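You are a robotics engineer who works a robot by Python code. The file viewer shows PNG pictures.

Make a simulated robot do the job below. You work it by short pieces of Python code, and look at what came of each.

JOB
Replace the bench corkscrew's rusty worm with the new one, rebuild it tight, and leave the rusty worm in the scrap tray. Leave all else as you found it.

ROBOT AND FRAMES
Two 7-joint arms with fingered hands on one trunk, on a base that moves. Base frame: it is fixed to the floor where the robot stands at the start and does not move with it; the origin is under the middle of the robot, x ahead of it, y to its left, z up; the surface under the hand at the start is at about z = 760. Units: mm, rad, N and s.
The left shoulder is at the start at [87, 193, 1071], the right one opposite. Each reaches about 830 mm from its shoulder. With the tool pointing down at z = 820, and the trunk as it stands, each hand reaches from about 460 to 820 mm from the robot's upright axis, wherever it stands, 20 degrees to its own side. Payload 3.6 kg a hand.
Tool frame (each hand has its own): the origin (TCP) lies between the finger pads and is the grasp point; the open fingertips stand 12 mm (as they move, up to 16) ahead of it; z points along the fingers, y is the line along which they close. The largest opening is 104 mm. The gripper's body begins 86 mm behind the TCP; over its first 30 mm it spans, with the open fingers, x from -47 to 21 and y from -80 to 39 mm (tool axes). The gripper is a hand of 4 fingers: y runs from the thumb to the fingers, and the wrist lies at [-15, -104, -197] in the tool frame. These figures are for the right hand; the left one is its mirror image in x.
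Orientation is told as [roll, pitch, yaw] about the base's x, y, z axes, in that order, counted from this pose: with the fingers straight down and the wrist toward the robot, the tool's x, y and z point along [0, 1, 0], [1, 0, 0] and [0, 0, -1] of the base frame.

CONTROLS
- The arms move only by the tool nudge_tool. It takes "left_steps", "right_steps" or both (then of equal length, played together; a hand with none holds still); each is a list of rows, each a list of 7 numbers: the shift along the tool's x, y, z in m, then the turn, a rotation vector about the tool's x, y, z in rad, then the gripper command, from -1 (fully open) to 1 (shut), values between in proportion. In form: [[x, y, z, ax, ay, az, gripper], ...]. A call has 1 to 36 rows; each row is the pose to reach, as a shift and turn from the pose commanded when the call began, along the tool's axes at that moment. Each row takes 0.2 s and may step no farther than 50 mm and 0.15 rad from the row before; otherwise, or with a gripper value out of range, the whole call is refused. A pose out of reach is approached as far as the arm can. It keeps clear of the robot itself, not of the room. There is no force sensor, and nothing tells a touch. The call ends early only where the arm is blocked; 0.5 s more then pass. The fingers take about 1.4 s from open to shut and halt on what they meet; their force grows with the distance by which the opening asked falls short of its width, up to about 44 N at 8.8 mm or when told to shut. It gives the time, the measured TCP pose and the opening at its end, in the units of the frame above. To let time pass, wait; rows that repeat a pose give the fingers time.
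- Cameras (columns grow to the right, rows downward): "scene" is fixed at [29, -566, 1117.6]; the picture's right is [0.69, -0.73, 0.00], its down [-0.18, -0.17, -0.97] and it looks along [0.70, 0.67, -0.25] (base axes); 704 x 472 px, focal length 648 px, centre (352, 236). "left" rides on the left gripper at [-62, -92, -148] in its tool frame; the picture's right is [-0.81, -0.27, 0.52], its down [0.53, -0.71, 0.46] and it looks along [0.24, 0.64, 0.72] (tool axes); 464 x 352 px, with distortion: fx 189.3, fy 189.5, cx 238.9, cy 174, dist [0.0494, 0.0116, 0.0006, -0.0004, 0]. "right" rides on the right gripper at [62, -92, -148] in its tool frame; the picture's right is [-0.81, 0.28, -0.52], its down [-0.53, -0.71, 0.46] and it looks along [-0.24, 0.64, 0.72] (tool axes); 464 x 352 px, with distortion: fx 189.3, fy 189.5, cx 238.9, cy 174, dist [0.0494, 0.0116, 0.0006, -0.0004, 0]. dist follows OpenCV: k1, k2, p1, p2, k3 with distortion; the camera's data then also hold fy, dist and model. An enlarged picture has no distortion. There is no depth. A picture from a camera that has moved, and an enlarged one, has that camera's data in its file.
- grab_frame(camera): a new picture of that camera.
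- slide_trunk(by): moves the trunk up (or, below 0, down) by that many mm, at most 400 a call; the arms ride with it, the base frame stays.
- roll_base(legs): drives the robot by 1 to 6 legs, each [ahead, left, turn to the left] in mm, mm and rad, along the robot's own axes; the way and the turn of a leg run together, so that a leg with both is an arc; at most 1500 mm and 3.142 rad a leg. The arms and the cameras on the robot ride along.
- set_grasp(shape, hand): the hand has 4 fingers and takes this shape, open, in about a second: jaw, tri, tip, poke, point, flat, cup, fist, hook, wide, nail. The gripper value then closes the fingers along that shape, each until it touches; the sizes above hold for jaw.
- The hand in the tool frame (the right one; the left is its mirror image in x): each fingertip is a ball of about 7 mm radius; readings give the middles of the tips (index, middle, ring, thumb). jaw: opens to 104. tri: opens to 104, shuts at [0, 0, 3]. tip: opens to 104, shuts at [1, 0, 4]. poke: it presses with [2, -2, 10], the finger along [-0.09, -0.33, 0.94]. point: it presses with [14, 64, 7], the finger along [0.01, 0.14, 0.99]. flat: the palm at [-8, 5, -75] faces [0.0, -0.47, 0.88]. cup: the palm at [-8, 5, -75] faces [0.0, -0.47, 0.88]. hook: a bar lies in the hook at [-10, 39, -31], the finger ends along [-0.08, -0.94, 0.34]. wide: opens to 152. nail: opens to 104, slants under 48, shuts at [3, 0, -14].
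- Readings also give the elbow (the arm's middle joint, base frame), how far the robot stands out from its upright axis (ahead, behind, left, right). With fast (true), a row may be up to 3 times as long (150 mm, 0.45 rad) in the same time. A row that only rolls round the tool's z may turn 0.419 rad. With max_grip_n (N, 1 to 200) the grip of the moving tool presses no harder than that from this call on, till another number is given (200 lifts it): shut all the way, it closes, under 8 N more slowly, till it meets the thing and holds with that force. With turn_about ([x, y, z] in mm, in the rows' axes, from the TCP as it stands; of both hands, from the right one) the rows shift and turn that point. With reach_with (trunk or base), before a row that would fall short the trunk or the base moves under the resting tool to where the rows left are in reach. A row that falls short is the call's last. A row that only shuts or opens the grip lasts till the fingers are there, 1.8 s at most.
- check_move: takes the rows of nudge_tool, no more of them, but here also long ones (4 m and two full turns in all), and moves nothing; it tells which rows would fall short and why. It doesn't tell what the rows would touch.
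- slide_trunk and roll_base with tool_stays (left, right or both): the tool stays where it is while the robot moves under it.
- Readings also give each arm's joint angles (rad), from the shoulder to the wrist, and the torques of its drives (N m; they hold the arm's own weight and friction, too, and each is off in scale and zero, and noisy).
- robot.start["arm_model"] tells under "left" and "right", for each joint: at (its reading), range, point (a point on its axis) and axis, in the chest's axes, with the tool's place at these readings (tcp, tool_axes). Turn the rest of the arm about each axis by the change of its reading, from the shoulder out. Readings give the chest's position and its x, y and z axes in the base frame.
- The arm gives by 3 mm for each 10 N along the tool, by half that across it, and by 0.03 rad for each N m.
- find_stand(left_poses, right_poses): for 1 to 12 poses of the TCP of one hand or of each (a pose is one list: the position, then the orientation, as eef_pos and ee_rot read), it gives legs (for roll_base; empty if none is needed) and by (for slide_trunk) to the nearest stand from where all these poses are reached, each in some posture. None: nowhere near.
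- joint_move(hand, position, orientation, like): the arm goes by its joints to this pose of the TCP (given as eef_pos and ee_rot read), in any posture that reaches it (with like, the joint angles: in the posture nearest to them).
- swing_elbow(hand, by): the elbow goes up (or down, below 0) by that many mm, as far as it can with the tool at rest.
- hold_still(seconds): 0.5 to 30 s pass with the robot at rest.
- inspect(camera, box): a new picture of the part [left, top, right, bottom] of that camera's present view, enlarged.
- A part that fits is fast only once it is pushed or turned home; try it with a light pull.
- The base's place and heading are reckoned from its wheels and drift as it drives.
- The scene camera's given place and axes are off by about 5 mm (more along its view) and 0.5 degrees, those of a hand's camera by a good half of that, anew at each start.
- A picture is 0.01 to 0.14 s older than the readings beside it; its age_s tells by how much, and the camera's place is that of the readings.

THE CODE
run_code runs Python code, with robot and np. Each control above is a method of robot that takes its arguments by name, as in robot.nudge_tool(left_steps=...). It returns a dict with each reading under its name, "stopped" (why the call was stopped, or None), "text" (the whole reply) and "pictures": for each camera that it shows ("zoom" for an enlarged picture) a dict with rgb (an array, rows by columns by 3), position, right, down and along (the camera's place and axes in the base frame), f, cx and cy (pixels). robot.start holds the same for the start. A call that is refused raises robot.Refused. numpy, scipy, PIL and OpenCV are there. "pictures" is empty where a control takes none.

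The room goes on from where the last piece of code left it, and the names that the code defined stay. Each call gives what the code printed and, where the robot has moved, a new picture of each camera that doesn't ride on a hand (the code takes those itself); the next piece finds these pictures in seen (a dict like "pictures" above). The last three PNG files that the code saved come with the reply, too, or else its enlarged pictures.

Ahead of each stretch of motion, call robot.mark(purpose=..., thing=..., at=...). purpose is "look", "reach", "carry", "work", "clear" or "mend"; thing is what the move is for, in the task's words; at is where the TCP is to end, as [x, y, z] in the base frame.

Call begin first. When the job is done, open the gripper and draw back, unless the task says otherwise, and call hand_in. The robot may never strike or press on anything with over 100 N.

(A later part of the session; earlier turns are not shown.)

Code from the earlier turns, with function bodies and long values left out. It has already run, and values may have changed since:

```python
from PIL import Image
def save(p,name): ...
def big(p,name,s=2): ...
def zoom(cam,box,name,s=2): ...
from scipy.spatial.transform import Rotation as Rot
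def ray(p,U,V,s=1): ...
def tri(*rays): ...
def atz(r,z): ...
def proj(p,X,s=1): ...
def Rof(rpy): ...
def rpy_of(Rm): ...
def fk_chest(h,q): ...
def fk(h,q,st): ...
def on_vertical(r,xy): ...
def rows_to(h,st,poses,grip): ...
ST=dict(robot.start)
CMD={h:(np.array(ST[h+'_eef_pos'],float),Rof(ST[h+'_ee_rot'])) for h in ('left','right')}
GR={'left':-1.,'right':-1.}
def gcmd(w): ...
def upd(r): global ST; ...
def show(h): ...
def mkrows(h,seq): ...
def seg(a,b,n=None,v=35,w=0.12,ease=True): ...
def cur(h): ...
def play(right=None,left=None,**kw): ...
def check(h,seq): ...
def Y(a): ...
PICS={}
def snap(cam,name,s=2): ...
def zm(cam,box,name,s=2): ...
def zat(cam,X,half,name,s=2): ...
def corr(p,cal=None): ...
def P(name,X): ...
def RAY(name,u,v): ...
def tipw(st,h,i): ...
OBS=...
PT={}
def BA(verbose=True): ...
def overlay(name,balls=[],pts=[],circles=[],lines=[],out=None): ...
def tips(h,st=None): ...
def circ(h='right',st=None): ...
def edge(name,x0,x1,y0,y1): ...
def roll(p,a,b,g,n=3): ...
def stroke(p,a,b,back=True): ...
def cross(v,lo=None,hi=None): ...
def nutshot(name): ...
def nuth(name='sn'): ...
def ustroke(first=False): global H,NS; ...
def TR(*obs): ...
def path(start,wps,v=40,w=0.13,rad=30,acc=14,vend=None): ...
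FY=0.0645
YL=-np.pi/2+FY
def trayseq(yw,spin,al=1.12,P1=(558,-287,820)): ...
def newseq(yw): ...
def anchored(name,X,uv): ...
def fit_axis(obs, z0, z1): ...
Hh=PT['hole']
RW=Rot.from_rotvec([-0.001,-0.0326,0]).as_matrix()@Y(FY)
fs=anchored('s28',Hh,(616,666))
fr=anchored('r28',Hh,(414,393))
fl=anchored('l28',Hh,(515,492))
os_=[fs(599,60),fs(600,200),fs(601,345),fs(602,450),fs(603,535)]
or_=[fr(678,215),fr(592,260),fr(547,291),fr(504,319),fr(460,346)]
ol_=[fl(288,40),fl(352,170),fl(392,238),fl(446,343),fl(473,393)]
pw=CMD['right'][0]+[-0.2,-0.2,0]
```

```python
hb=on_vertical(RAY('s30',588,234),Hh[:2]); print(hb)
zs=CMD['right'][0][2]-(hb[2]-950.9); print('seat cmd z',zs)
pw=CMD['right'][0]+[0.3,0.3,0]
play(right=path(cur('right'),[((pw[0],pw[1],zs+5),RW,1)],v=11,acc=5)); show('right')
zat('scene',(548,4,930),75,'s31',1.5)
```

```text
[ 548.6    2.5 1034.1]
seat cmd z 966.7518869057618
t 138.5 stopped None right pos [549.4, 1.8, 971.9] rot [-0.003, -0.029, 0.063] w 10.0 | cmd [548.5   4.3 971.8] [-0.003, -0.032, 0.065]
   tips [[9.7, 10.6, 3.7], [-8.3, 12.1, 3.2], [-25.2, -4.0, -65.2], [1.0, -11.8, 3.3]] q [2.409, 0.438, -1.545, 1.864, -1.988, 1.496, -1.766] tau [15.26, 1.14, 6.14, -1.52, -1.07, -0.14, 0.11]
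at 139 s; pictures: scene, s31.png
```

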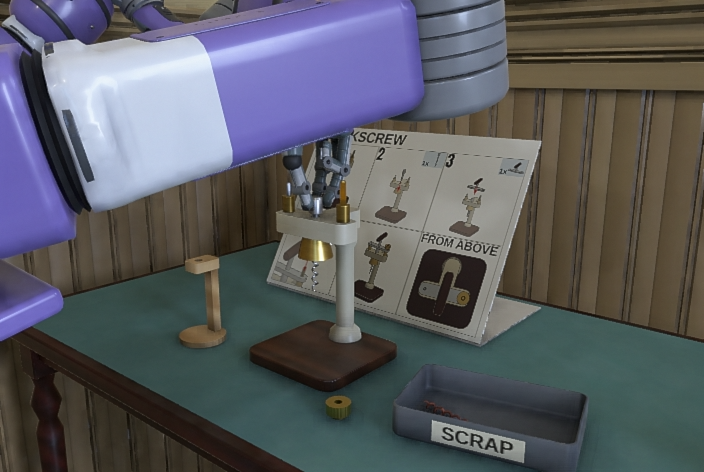

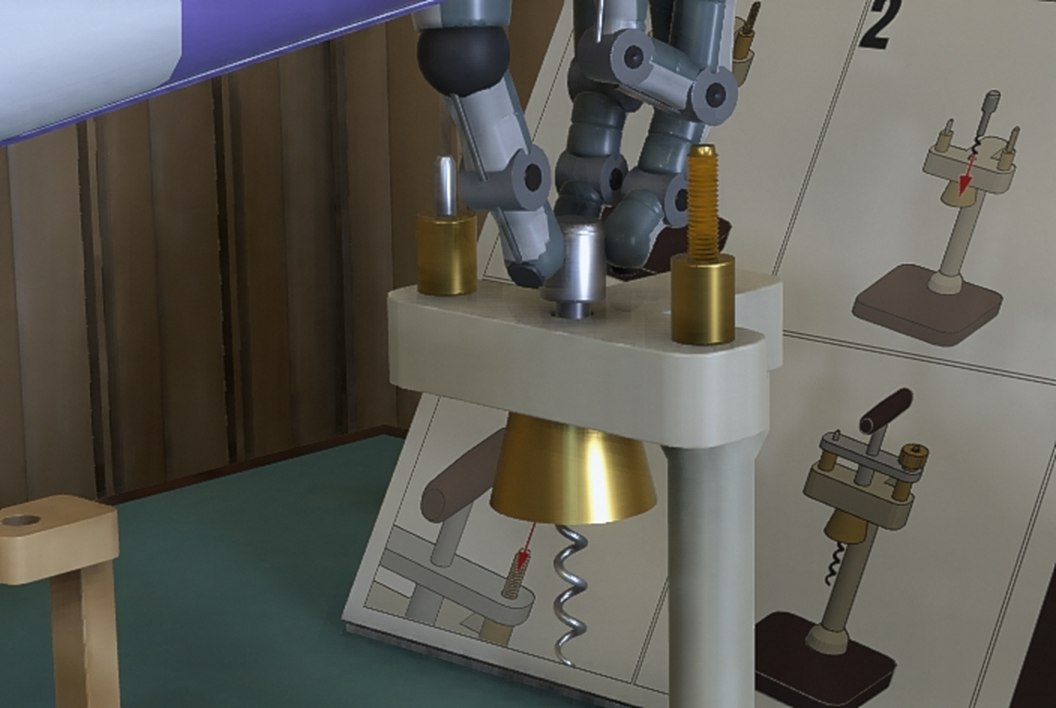

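```python
robot.mark(purpose='work',thing='new worm',at=[548,3,965])
pw=np.array([547.8,5.2,zs])
play(right=[(pw+[0,0,2],RW,1),(pw-[0,0,0.5],RW,1),(pw-[0,0,2],RW,1)]); show('right')
zat('scene',(548,4,975),40,'s32',1.5)
robot.mark(purpose='clear',thing='new worm',at=[470,-115,1060])
play(right=[(CMD['right'][0],RW,gcmd(30))]); show('right')
zat('scene',(548,4,975),40,'s33',1.5); zat('scene',(548,4,930),75,'s34',1.5)
```

```text
t 139.3 stopped None right pos [548.8, 4.7, 966.3] rot [-0.003, -0.033, 0.06] w 10.0 | cmd [547.8   5.2 964.8] [-0.003, -0.032, 0.065]
   tips [[9.7, 10.6, 3.7], [-8.3, 12.1, 3.2], [-25.2, -4.0, -65.2], [1.0, -11.8, 3.3]] q [2.402, 0.436, -1.55, 1.873, -2.002, 1.494, -1.752] tau [13.15, -0.83, 5.02, -0.55, -0.3, -0.46, 0.16]
t 140.9 stopped None right pos [547.4, 5.8, 965.4] rot [-0.004, -0.03, 0.063] w 29.7 | cmd [547.8   5.2 964.8] [-0.003, -0.032, 0.065]
   tips [[8.8, 21.3, 4.0], [-7.6, 22.0, 3.5], [-25.4, -6.8, -56.4], [-0.4, -23.5, 2.9]] q [2.398, 0.436, -1.552, 1.873, -2.002, 1.494, -1.751] tau [15.36, 0.38, 6.29, -1.21, -0.74, -0.2, 0.11]
at 141 s; pictures: scene, s32.png, s33.png, s34.png
```

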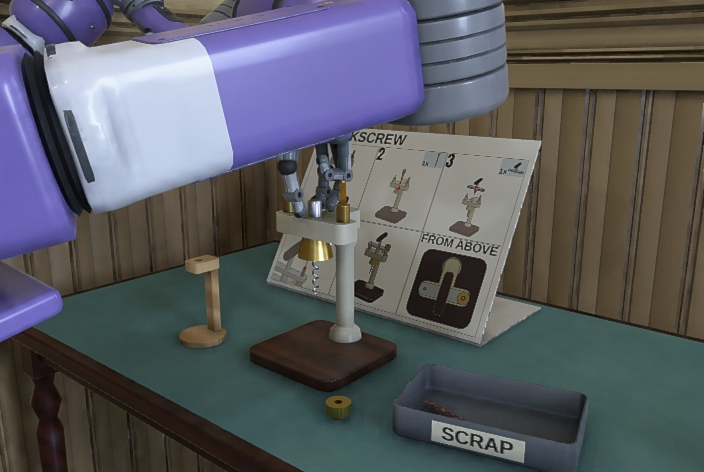

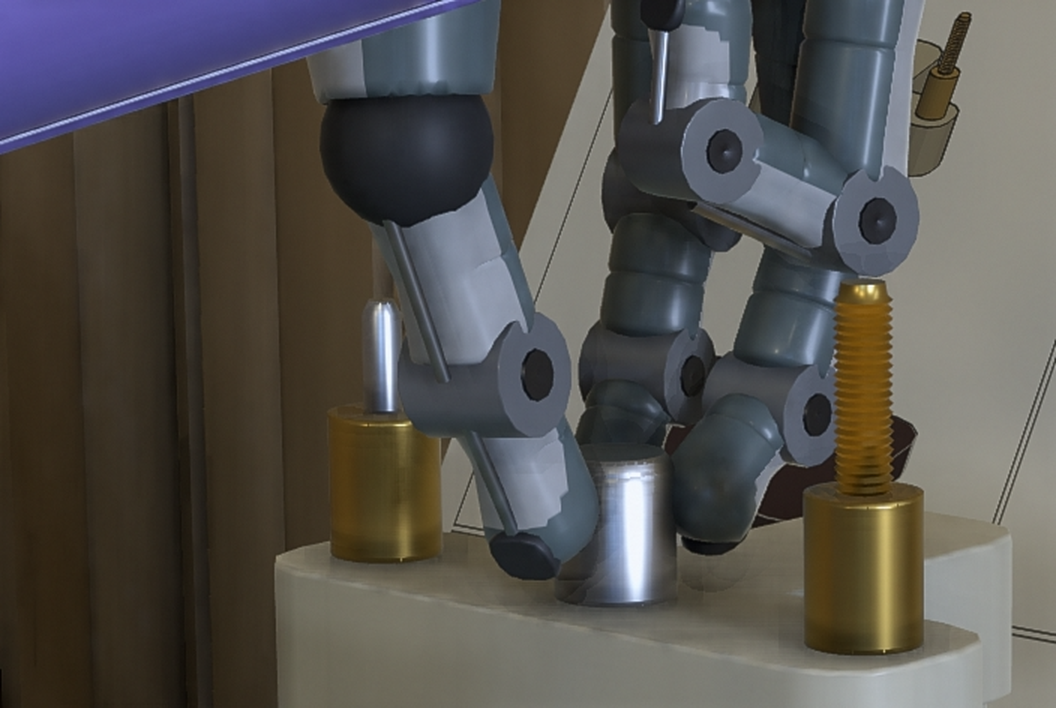

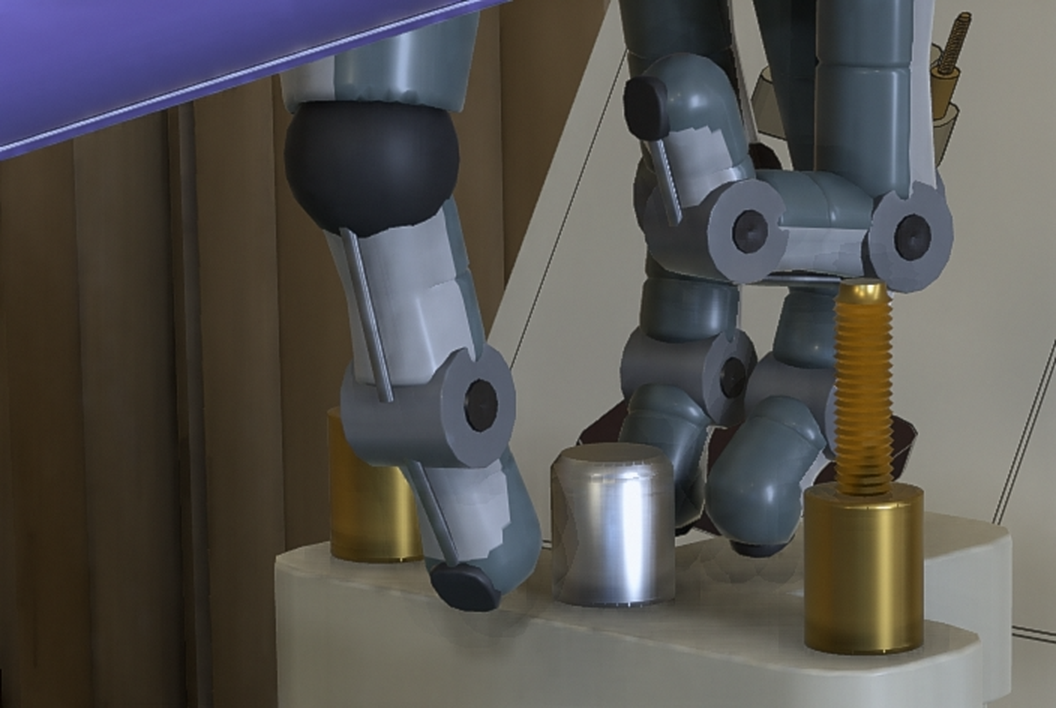

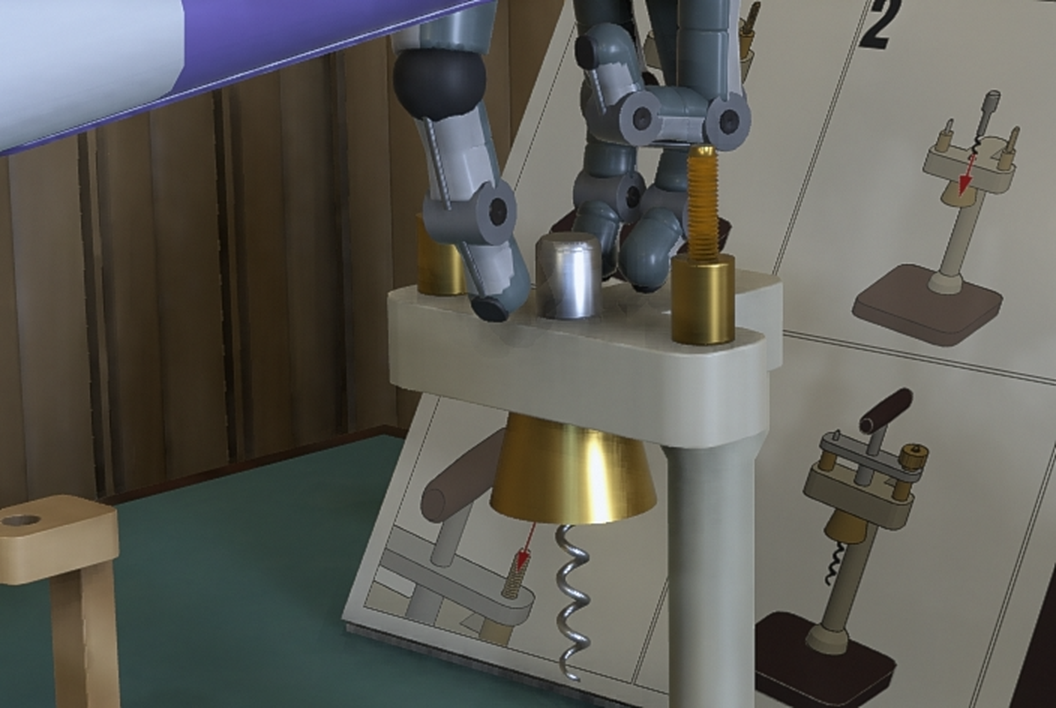

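```python
robot.mark(purpose='clear',thing='new worm',at=[470,-150,1070])
play(right=path(cur('right'),[((547,5,1045),Y(FY),gcmd(32)),((470,-150,1070),Y(-0.2),gcmd(40))],v=40,rad=25,acc=12)); show('right')
robot.mark(purpose='carry',thing='yoke with handle',at=[548,4,1023])
play(left=path(cur('left'),[((549,20,1076),Y(YL),1),((548.2,4.5,1060),Y(YL),1)],v=38,acc=9,rad=15,vend=7)); show('left')
zat('scene',(548,4,1005),40,'s35',1.5); zat('right',(548,4,1000),50,'r35'); zat('left',(548,4,1020),70,'l35')
```

```text
t 143.3 stopped None right pos [467.6, -151.7, 1071.9] rot [-0.004, 0.0, -0.197] w 39.0 | cmd [ 470. -150. 1070.] [0.0, 0.0, -0.2]
   tips [[9.3, 26.7, 3.5], [-7.6, 27.0, 4.3], [-24.9, -6.9, -55.1], [0.1, -27.8, 2.5]] q [2.63, 0.857, -1.388, 2.129, -1.679, 1.789, -1.731] tau [12.34, -2.59, 5.33, -2.49, -0.65, -0.06, 0.1]
t 146.4 stopped None left pos [548.0, 2.9, 1059.3] rot [0.002, 0.0, -1.501] w 15.3 | cmd [ 548.2    4.5 1060. ] [0.0, 0.0, -1.506]
   tips [[-9.1, 14.1, 4.2], [8.2, 15.0, 3.7], [25.6, -4.0, -66.1], [-0.7, -16.0, 1.9]] q [2.194, 0.353, -0.946, 1.307, 1.751, -1.623, -0.473] tau [18.76, 0.48, 6.43, 1.74, 0.43, 0.79, 0.0]
at 146 s; pictures: scene, s35.png, r35.png, l35.png
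```

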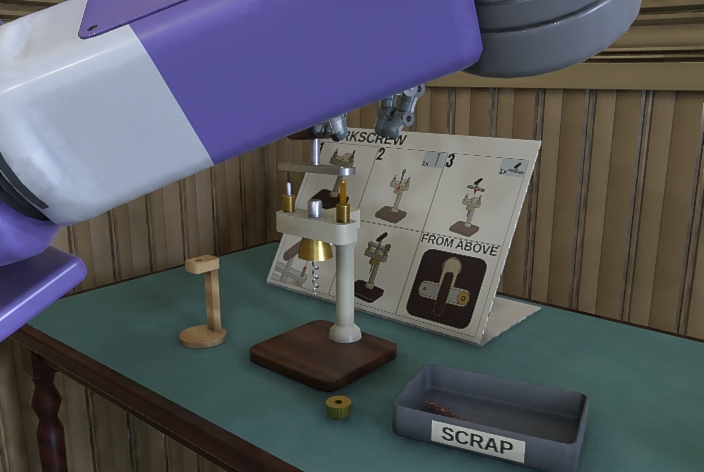

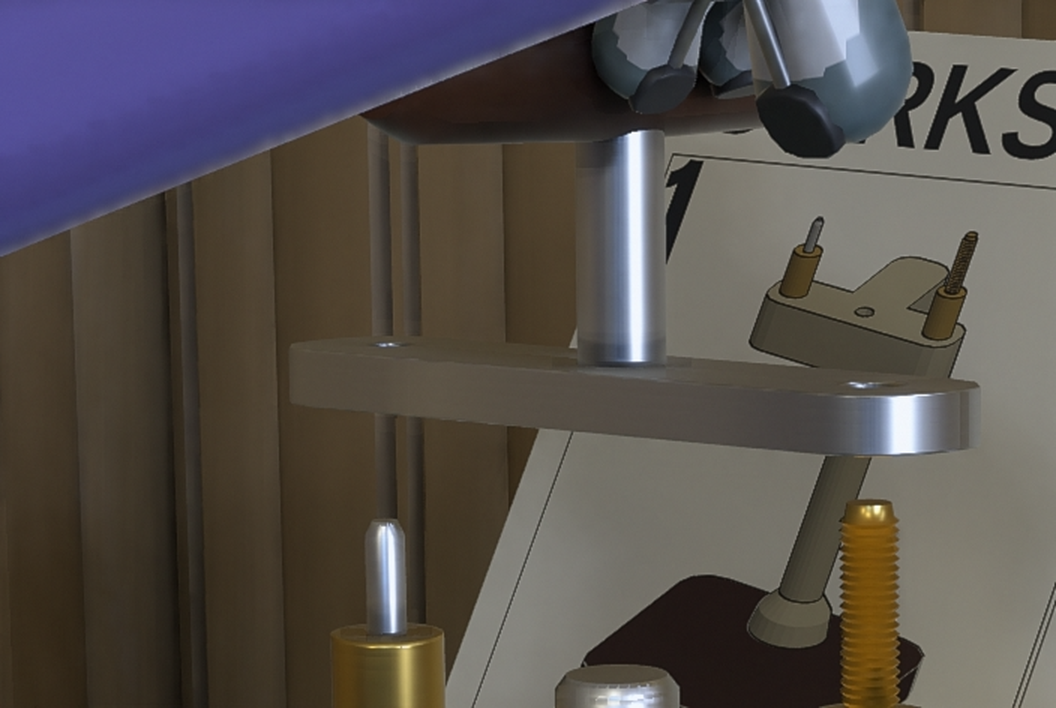

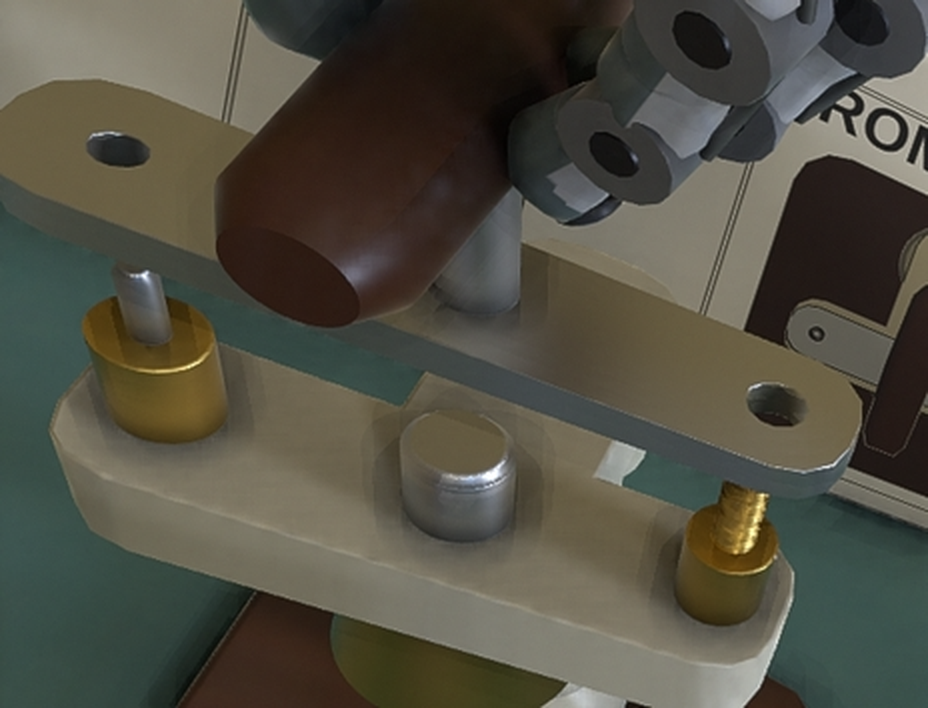

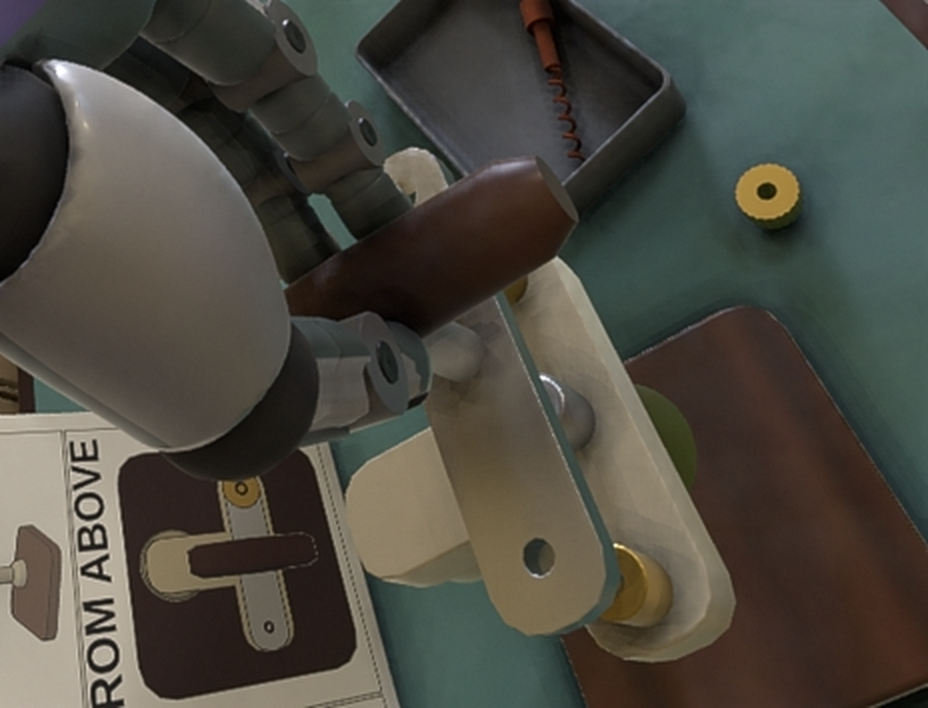

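```python
OBS['spL']=[('s16',384,412),('r15',116,339),('r35',149,335),('r17',177,139),('r27',182,257),('l21',341,558)]
OBS['spR']=[('s16',863,492),('r27',632,493),('r35',732,539),('l21',280,277),('r20',577,486)]
OBS['stud']+=[('r27',712,464),('l21',221,160),('s35',869,503)]
OBS['pintop']+=[('r27',208,227),('l21',304,491),('s35',384,521)]
OBS['hole']+=[('r27',373,404),('l21',349,490),('s28',616,666)]
BA(False)
for k in ('pintop','spL','stud','spR','hole'): print(k,PT[k],[ (o[0],np.round(P(o[0],PT[k])-o[1:],0).tolist()) for o in OBS[k] if o[0] in ('r35','s35')])
def yoke(s,r,l,pin,stud,hn,anch):
    a=anchored(r,PT['spL'],anch[0]); b=anchored(r,PT['spR'],anch[1])
    hp=tri(RAY(s,*pin[0]),a(*pin[1])); hp3=tri(RAY(s,*pin[0]),a(*pin[1]),RAY(l,*pin[2])); hs=tri(RAY(s,*stud[0]),b(*stud[1]))
    print('pin hole',hp,hp3,'\nstud hole',hs,np.linalg.norm(hp[0]-hs[0]))
    if hn: print('hnear',tri(RAY(r,*hn[0]),RAY(l,*hn[1])))
    return hp[0],hs[0]
hp,hs=yoke('s35','r35','l35',[(389,344),(118,149),(539,557)],[(873,385),(778,404)],[(288,276),(556,190)],[(149,335),(732,539)])
print(tri(RAY('s35',621,357),RAY('r35',479,282)), tri(RAY('s11',619,497),RAY('r10z',475,378)))
```

```text
pintop [545.4  48.1 987.5] [('s35', [0.0, -1.0])]
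spL [545.6  48.2 971.4] [('r35', [-0.0, 1.0])]
stud [551.6 -41.2 999. ] [('s35', [-1.0, 0.0])]
spR [551.4 -41.5 971.3] [('r35', [-1.0, 4.0])]
hole [548.4   3.5 950.9] []
pin hole (array([ 546.4,   47.1, 1012.3]), [0.2, 0.2]) (array([ 546. ,   47. , 1012.4]), [0.1, 0.4, 0.4]) 
stud hole (array([ 551. ,  -42.9, 1014.8]), [0.1, 0.1]) 90.0886819975757
hnear (array([ 505.7,    1.6, 1056.2]), [0.1, 0.1])
(array([ 549.1,    2. , 1014.6]), [0.6, 0.6]) (array([548.7,   2.9, 979.8]), [0.5, 0.5])
at 146 s; pictures: none, as the robot has not moved
```

```python
def about(h,c,rv,d):
    p,Rm=CMD[h]; pm=np.array(ST[h+'_eef_pos']); Q=Rot.from_rotvec(rv).as_matrix()
    pm2=np.array(c)+Q@(pm-c)+np.array(d); return (p+(pm2-pm),Q@Rm,GR[h])
c=(hp+hs)/2
tgt=about('left',c,[0.027,-0.036,0.012],[0,1.3,-4])
print(tgt[0])
play(left=seg(cur('left'),tgt,n=3)); show('left')
zat('scene',(548,4,1005),40,'s36',1.5); zat('right',(548,4,1000),50,'r36'); zat('left',(548,4,1020),70,'l36')
```

```text
[ 546.6    4.5 1056. ]
t 147.3 stopped None left pos [546.2, 3.6, 1054.7] rot [0.042, 0.023, -1.493] w 15.3 | cmd [ 546.6    4.5 1056. ] [0.038, 0.024, -1.494]
   tips [[-9.1, 14.1, 4.2], [8.2, 15.0, 3.7], [25.6, -4.0, -66.1], [-0.7, -16.0, 1.9]] q [2.19, 0.37, -0.956, 1.367, 1.717, -1.609, -0.45] tau [18.35, 0.78, 6.47, 1.34, 0.28, 0.79, 0.06]
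at 147 s; pictures: scene, s36.png, r36.png, l36.png
```

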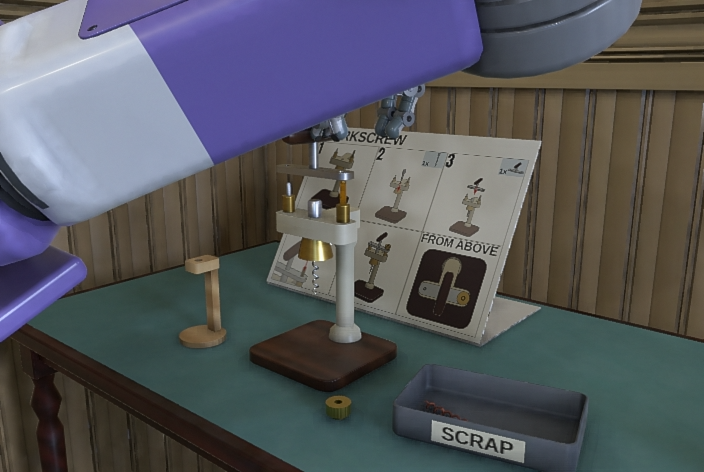

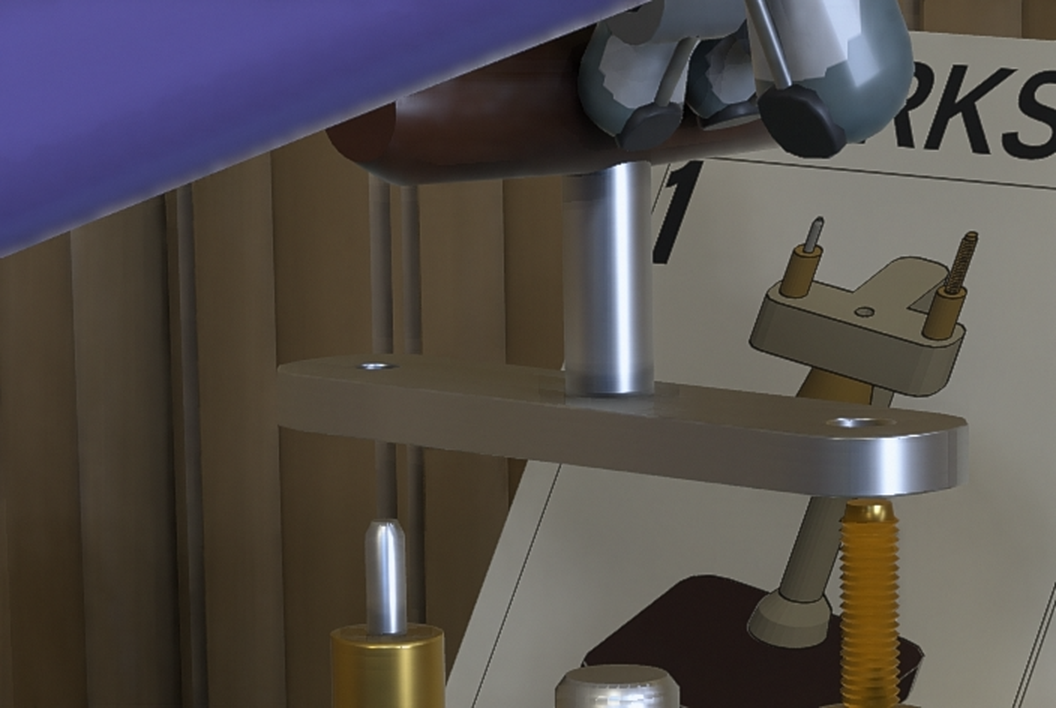

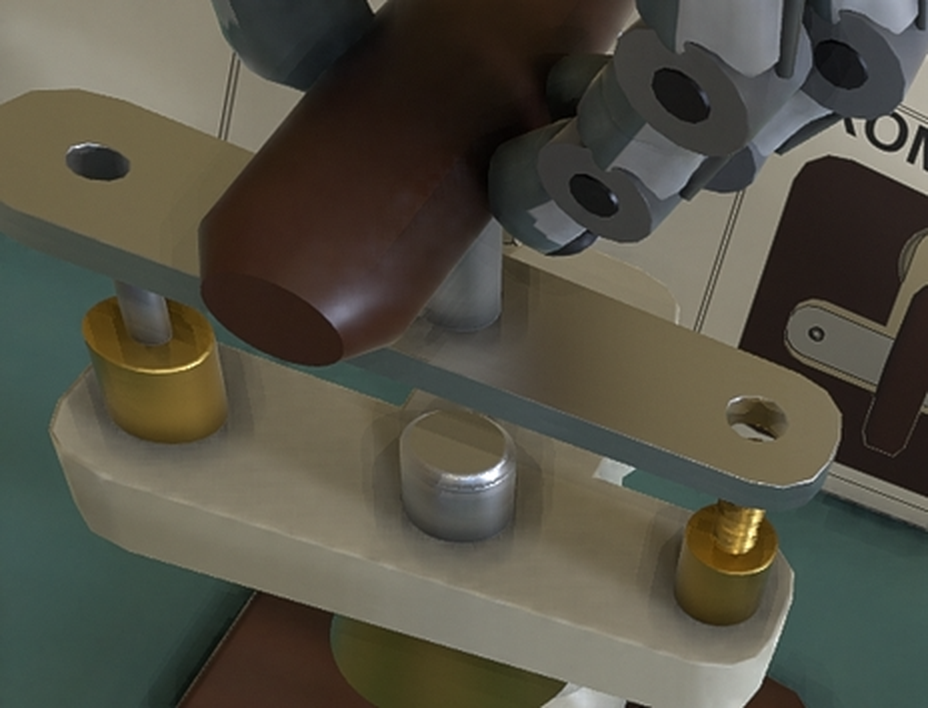

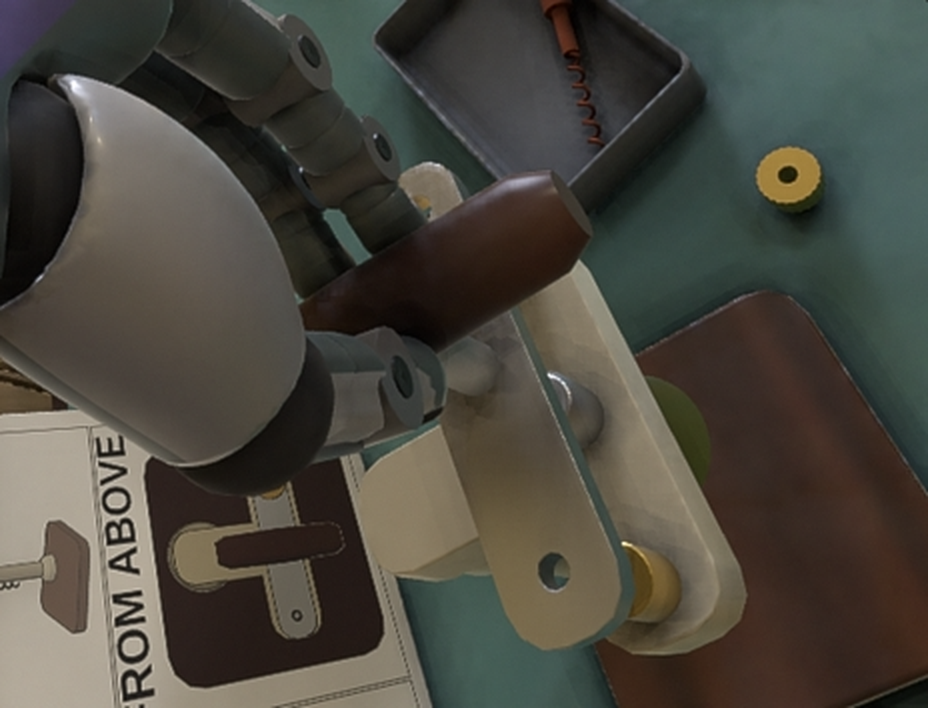

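```python
hp,hs=yoke('s36','r36','l36',[(376,366),(98,162),(554,572)],[(860,423),(757,419)],[(272,320),(571,203)],[(149,335),(731,541)])
print(PT['spL'],PT['spR'],PT['stud'])
```

```text
pin hole (array([ 545.5,   49.2, 1009.1]), [0.0, 0.0]) (array([ 545.4,   49.6, 1008.8]), [0.4, 0.3, 0.7]) 
stud hole (array([ 550.8,  -40.5, 1009.6]), [0.0, 0.0]) 89.91292184967507
hnear (array([ 503.3,    2.5, 1050.2]), [0.1, 0.1])
[545.6  48.2 971.4] [551.4 -41.5 971.3] [551.6 -41.2 999. ]
at 147 s; pictures: none, as the robot has not moved
```

```python
p,Rl=CMD['left']; p=p+[0.55,-0.9,0]
play(left=[(p-[0,0,z],Rl,1) for z in (0.5,2,5,9)]); show('left')
zat('scene',(548,4,1005),40,'s37',1.5); zat('right',(548,4,1000),50,'r37')
```

```text
t 148.6 stopped None left pos [546.2, 3.5, 1047.4] rot [0.04, 0.02, -1.493] w 15.3 | cmd [ 547.1    3.6 1047. ] [0.038, 0.024, -1.494]
   tips [[-9.1, 14.1, 4.2], [8.2, 15.0, 3.7], [25.6, -4.0, -66.1], [-0.7, -16.0, 1.9]] q [2.187, 0.387, -0.991, 1.382, 1.733, -1.576, -0.456] tau [18.68, 0.86, 6.44, 0.94, 0.39, 0.68, 0.02]
at 149 s; pictures: scene, s37.png, r37.png
```

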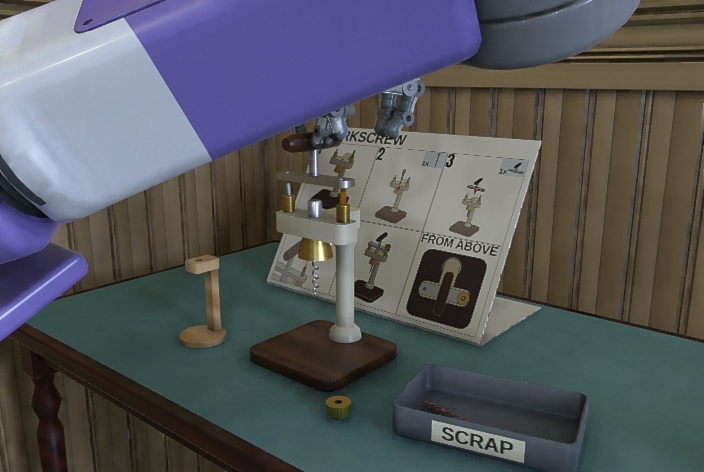

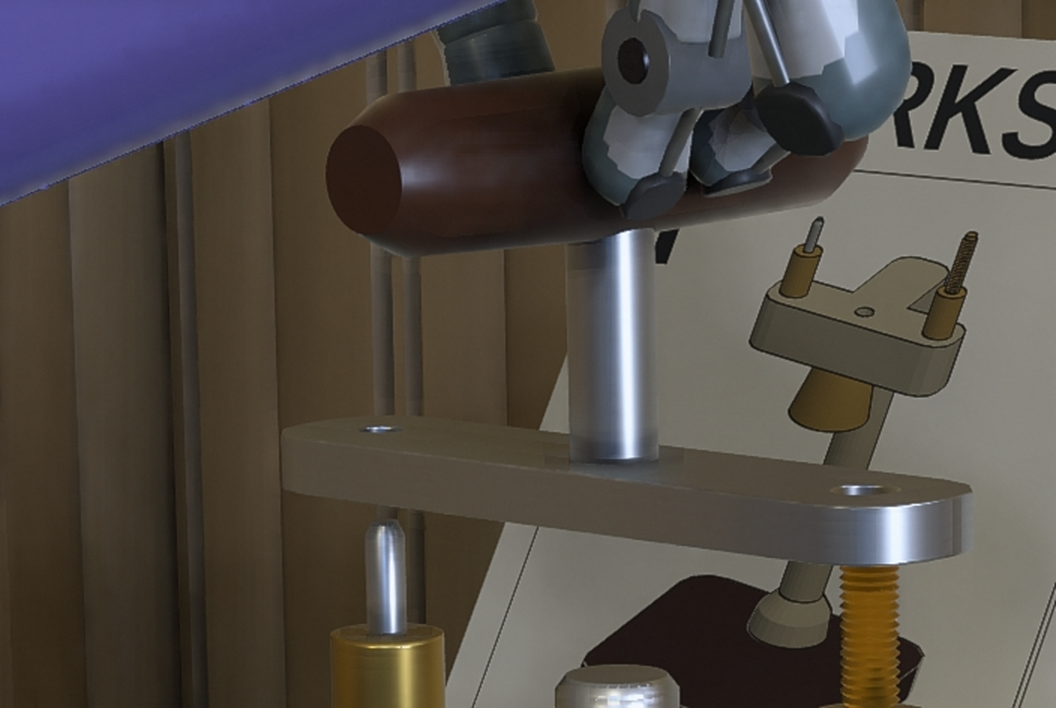

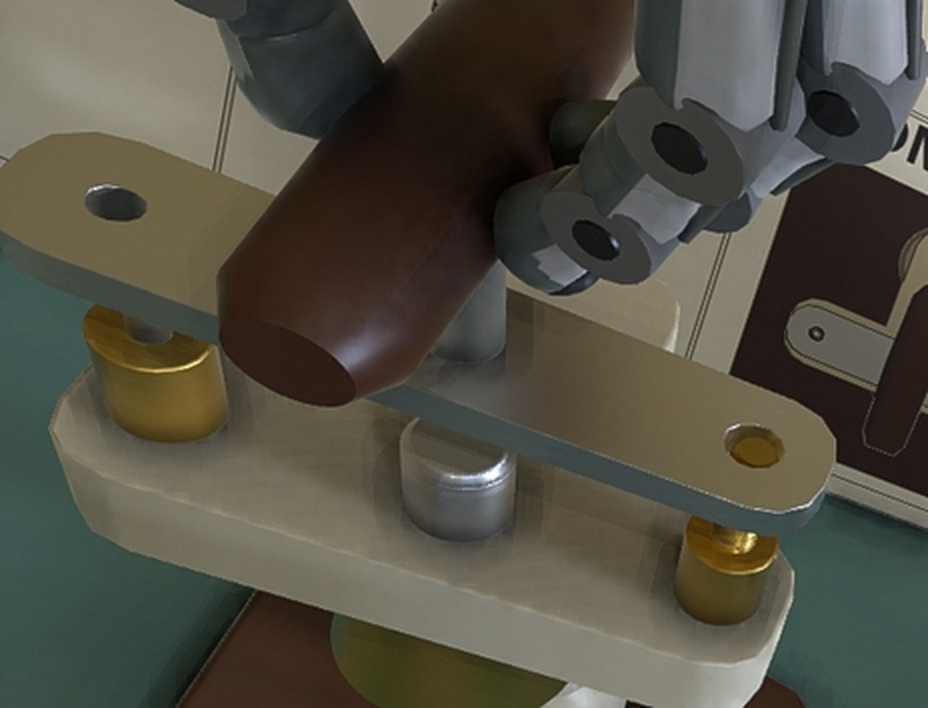

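```python
p=CMD['left'][0]+[0.3,-0.2,0]
play(left=[(p-[0,0,z],Rl,1) for z in (3,6,9,12,15)]); show('left')
zat('scene',(548,4,990),40,'s38',1.5); zat('right',(548,4,990),50,'r38')
```

```text
t 149.8 stopped None left pos [547.3, 2.7, 1031.4] rot [0.04, 0.02, -1.493] w 15.3 | cmd [ 547.4    3.4 1032. ] [0.038, 0.024, -1.494]
   tips [[-7.9, 14.2, 4.0], [8.2, 15.0, 3.7], [25.6, -4.0, -66.1], [-0.7, -16.0, 1.9]] q [2.155, 0.396, -0.997, 1.41, 1.717, -1.557, -0.456] tau [18.81, 0.82, 6.56, 1.37, 0.26, 0.83, 0.04]
at 150 s; pictures: scene, s38.png, r38.png
```

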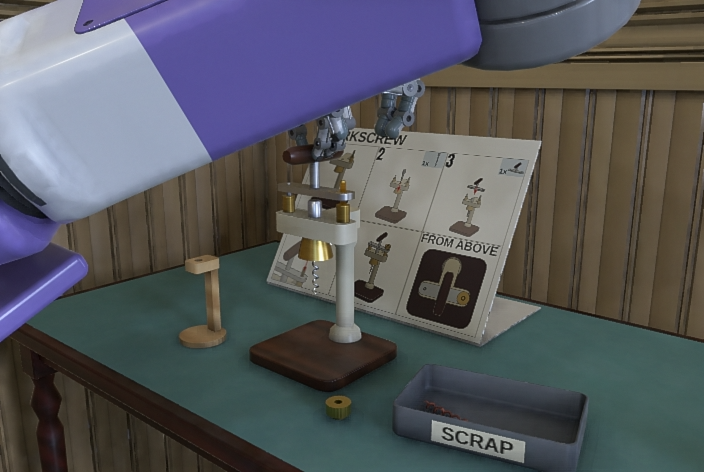

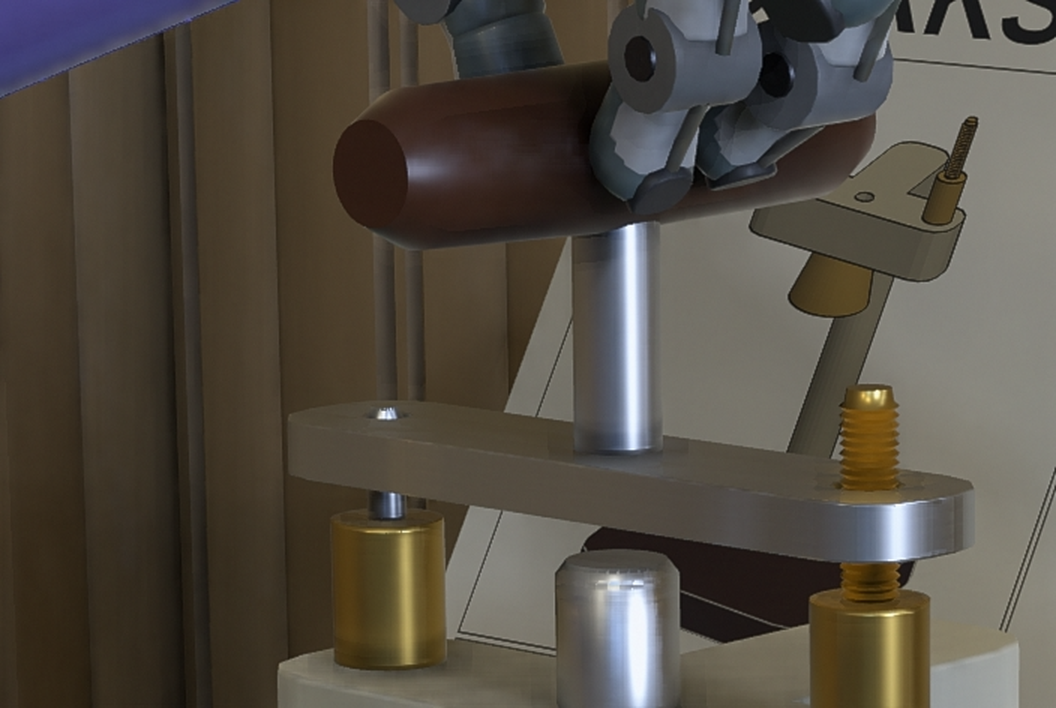

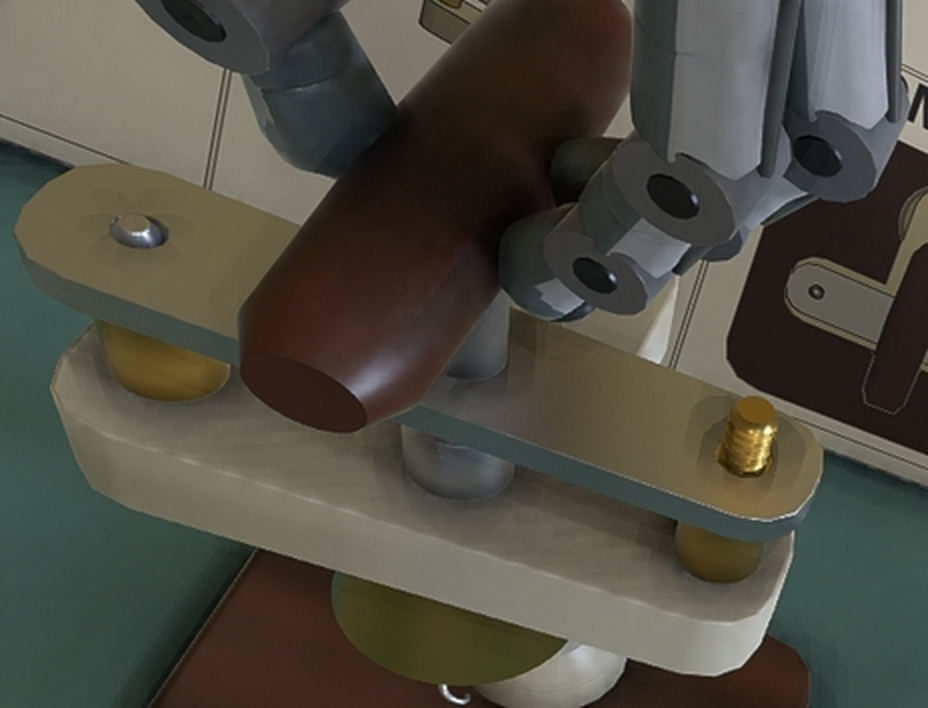

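```python
robot.mark(purpose='work',thing='yoke with handle',at=[547,3,1023])
p=CMD['left'][0]
play(left=[(p-[0,0,z],Rl,1) for z in (3.5,7,9.5)]); show('left')
zat('scene',(548,4,990),40,'s39',1.5)
robot.mark(purpose='clear',thing='yoke with handle',at=[530,275,1080])
play(left=[(CMD['left'][0],Rl,gcmd(42))]); show('left')
zat('scene',(548,4,990),40,'s40',1.5)
a=np.vstack([np.asarray(PICS[n]['rgb'])[240:460,150:700] for n in ('s11','s40')]); Image.fromarray(a.astype(np.uint8)).resize((1100,880),Image.LANCZOS).save('cmp.png')
```

```text
t 150.6 stopped None left pos [546.5, 2.7, 1024.9] rot [0.041, 0.02, -1.491] w 15.3 | cmd [ 547.4    3.4 1022.5] [0.038, 0.024, -1.494]
   tips [[-7.9, 14.2, 4.0], [8.2, 15.0, 3.7], [25.6, -4.0, -66.1], [-0.7, -16.0, 1.9]] q [2.14, 0.405, -0.997, 1.428, 1.71, -1.546, -0.454] tau [15.62, 1.37, 5.08, 1.23, 0.01, 0.1, -0.09]
t 152.0 stopped None left pos [546.4, 3.2, 1022.7] rot [0.04, 0.022, -1.493] w 42.5 | cmd [ 547.4    3.4 1022.5] [0.038, 0.024, -1.494]
   tips [[-9.0, 28.6, 4.8], [9.4, 29.2, 3.6], [25.3, -7.3, -56.6], [0.8, -28.8, 3.0]] q [2.136, 0.407, -0.998, 1.431, 1.709, -1.545, -0.454] tau [18.04, -0.2, 5.99, 1.1, 0.31, 0.53, -0.02]
at 152 s; pictures: scene, s39.png, s40.png, cmp.png
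```

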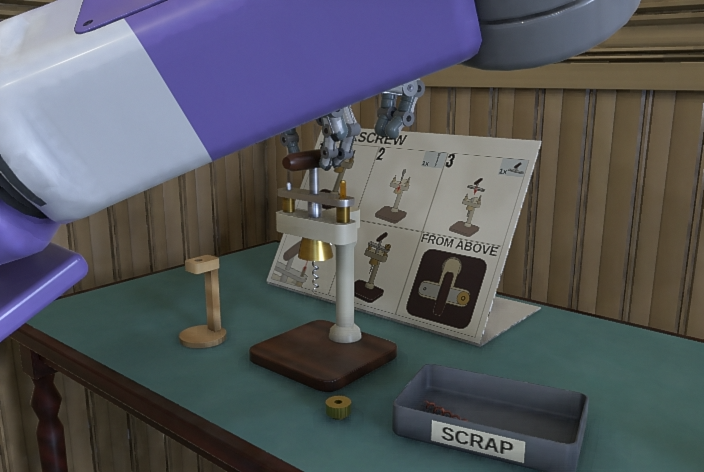

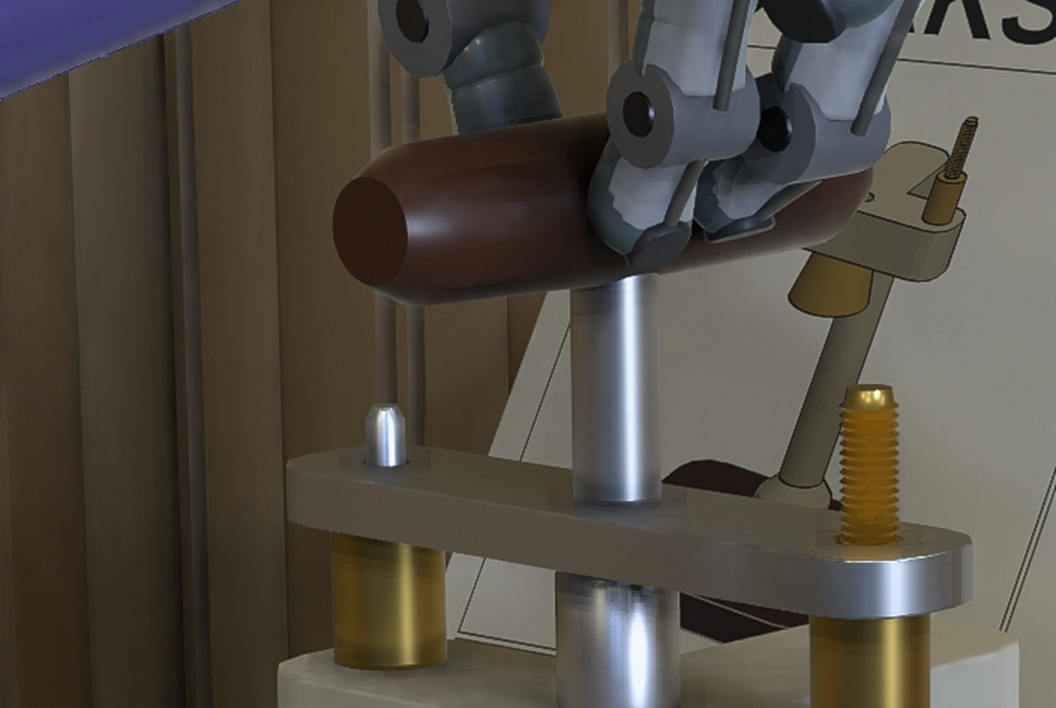

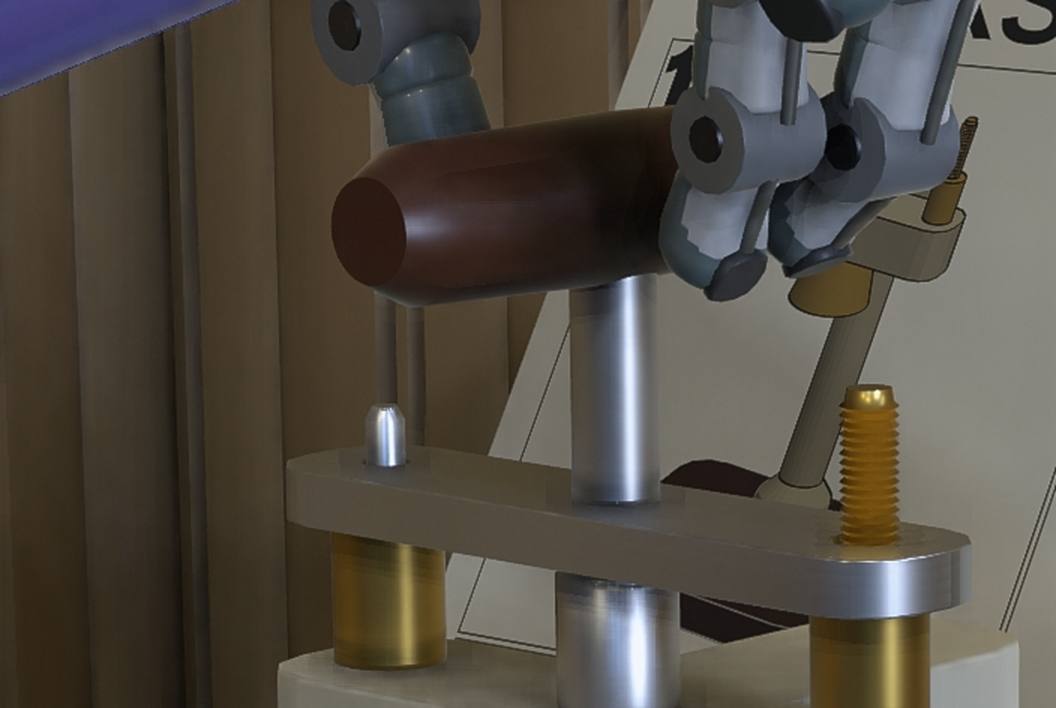

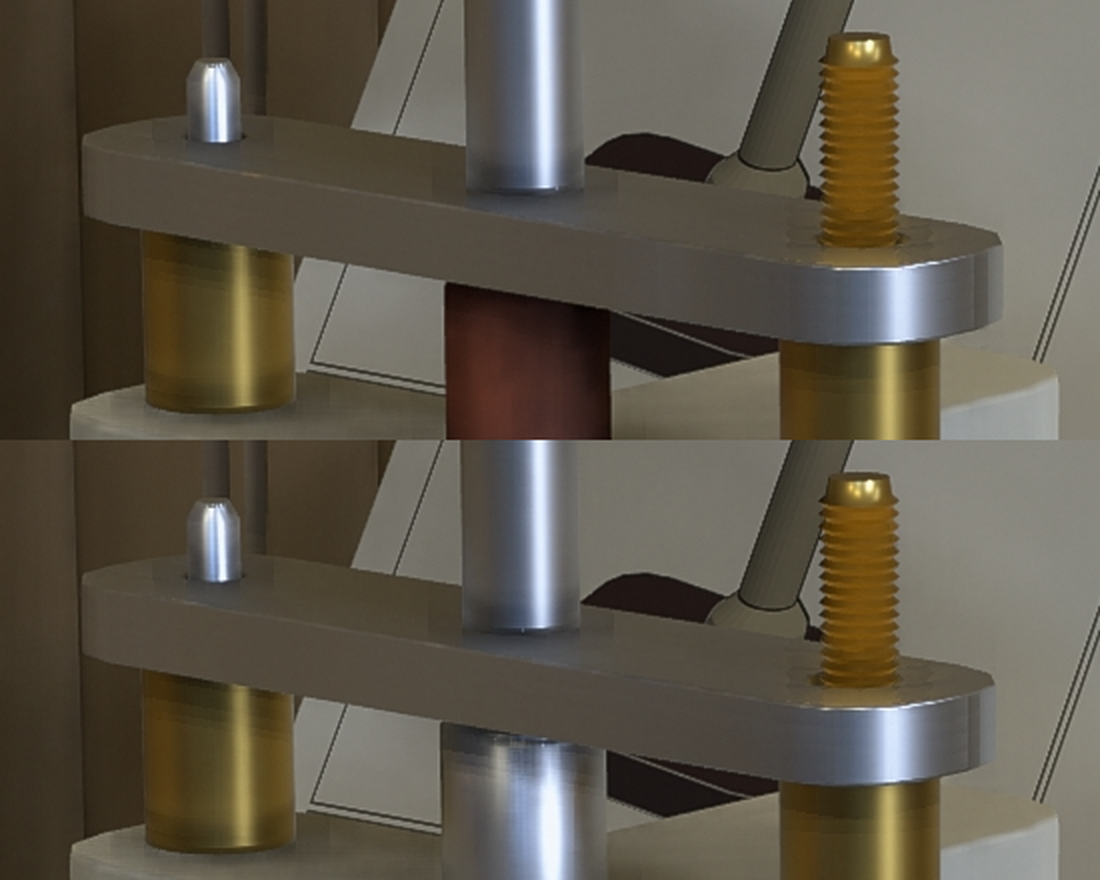

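```python
play(left=path(cur('left'),[((547,4,1070),Y(YL),gcmd(48)),((545,290,1085),Y(-1.1),-1)],v=42,rad=20,acc=12)); show('left')
NT=PT['nutT']; print(NT)
robot.mark(purpose='reach',thing='brass nut of the corkscrew',at=[470,-114,776])
play(right=path(cur('right'),[((469.8,-113,900),Y(0),gcmd(40)),((469.8,-113,802),Y(0),gcmd(40))],v=45,rad=40,acc=12,vend=9)); show('right')
zat('scene',(470,-115,785),36,'s41',1.5); zat('right',(470,-115,785),50,'r41')
print(P('s41',NT),P('r41',NT))
```

```text
t 154.7 stopped None left pos [544.1, 290.7, 1086.1] rot [-0.002, -0.006, -1.097] w 97.2 | cmd [ 545.  290. 1085.] [0.0, 0.0, -1.1]
   tips [[-9.0, 57.7, 3.0], [8.9, 58.4, 4.1], [24.2, -6.3, -55.2], [0.2, -59.4, 2.1]] q [2.189, 0.915, -0.822, 1.297, 1.794, -1.796, -0.578] tau [14.39, 0.66, 5.02, 1.1, 0.32, 0.46, -0.06]
[ 470.4 -114.2  777.8]
t 157.6 stopped None right pos [469.6, -114.7, 802.2] rot [0.0, 0.001, 0.0] w 39.5 | cmd [ 469.8 -113.   802. ] [0.0, 0.0, 0.0]
   tips [[9.3, 26.7, 3.5], [-7.6, 27.0, 4.3], [-24.9, -6.9, -55.1], [0.1, -27.8, 2.5]] q [2.1, 0.855, -1.775, 2.32, -2.433, 1.396, -1.545] tau [11.46, 0.78, 5.17, 0.79, -0.81, -0.09, 0.07]
[621.8 488.5] [454.1 348.1]
at 160 s; pictures: scene, s41.png, r41.png
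```

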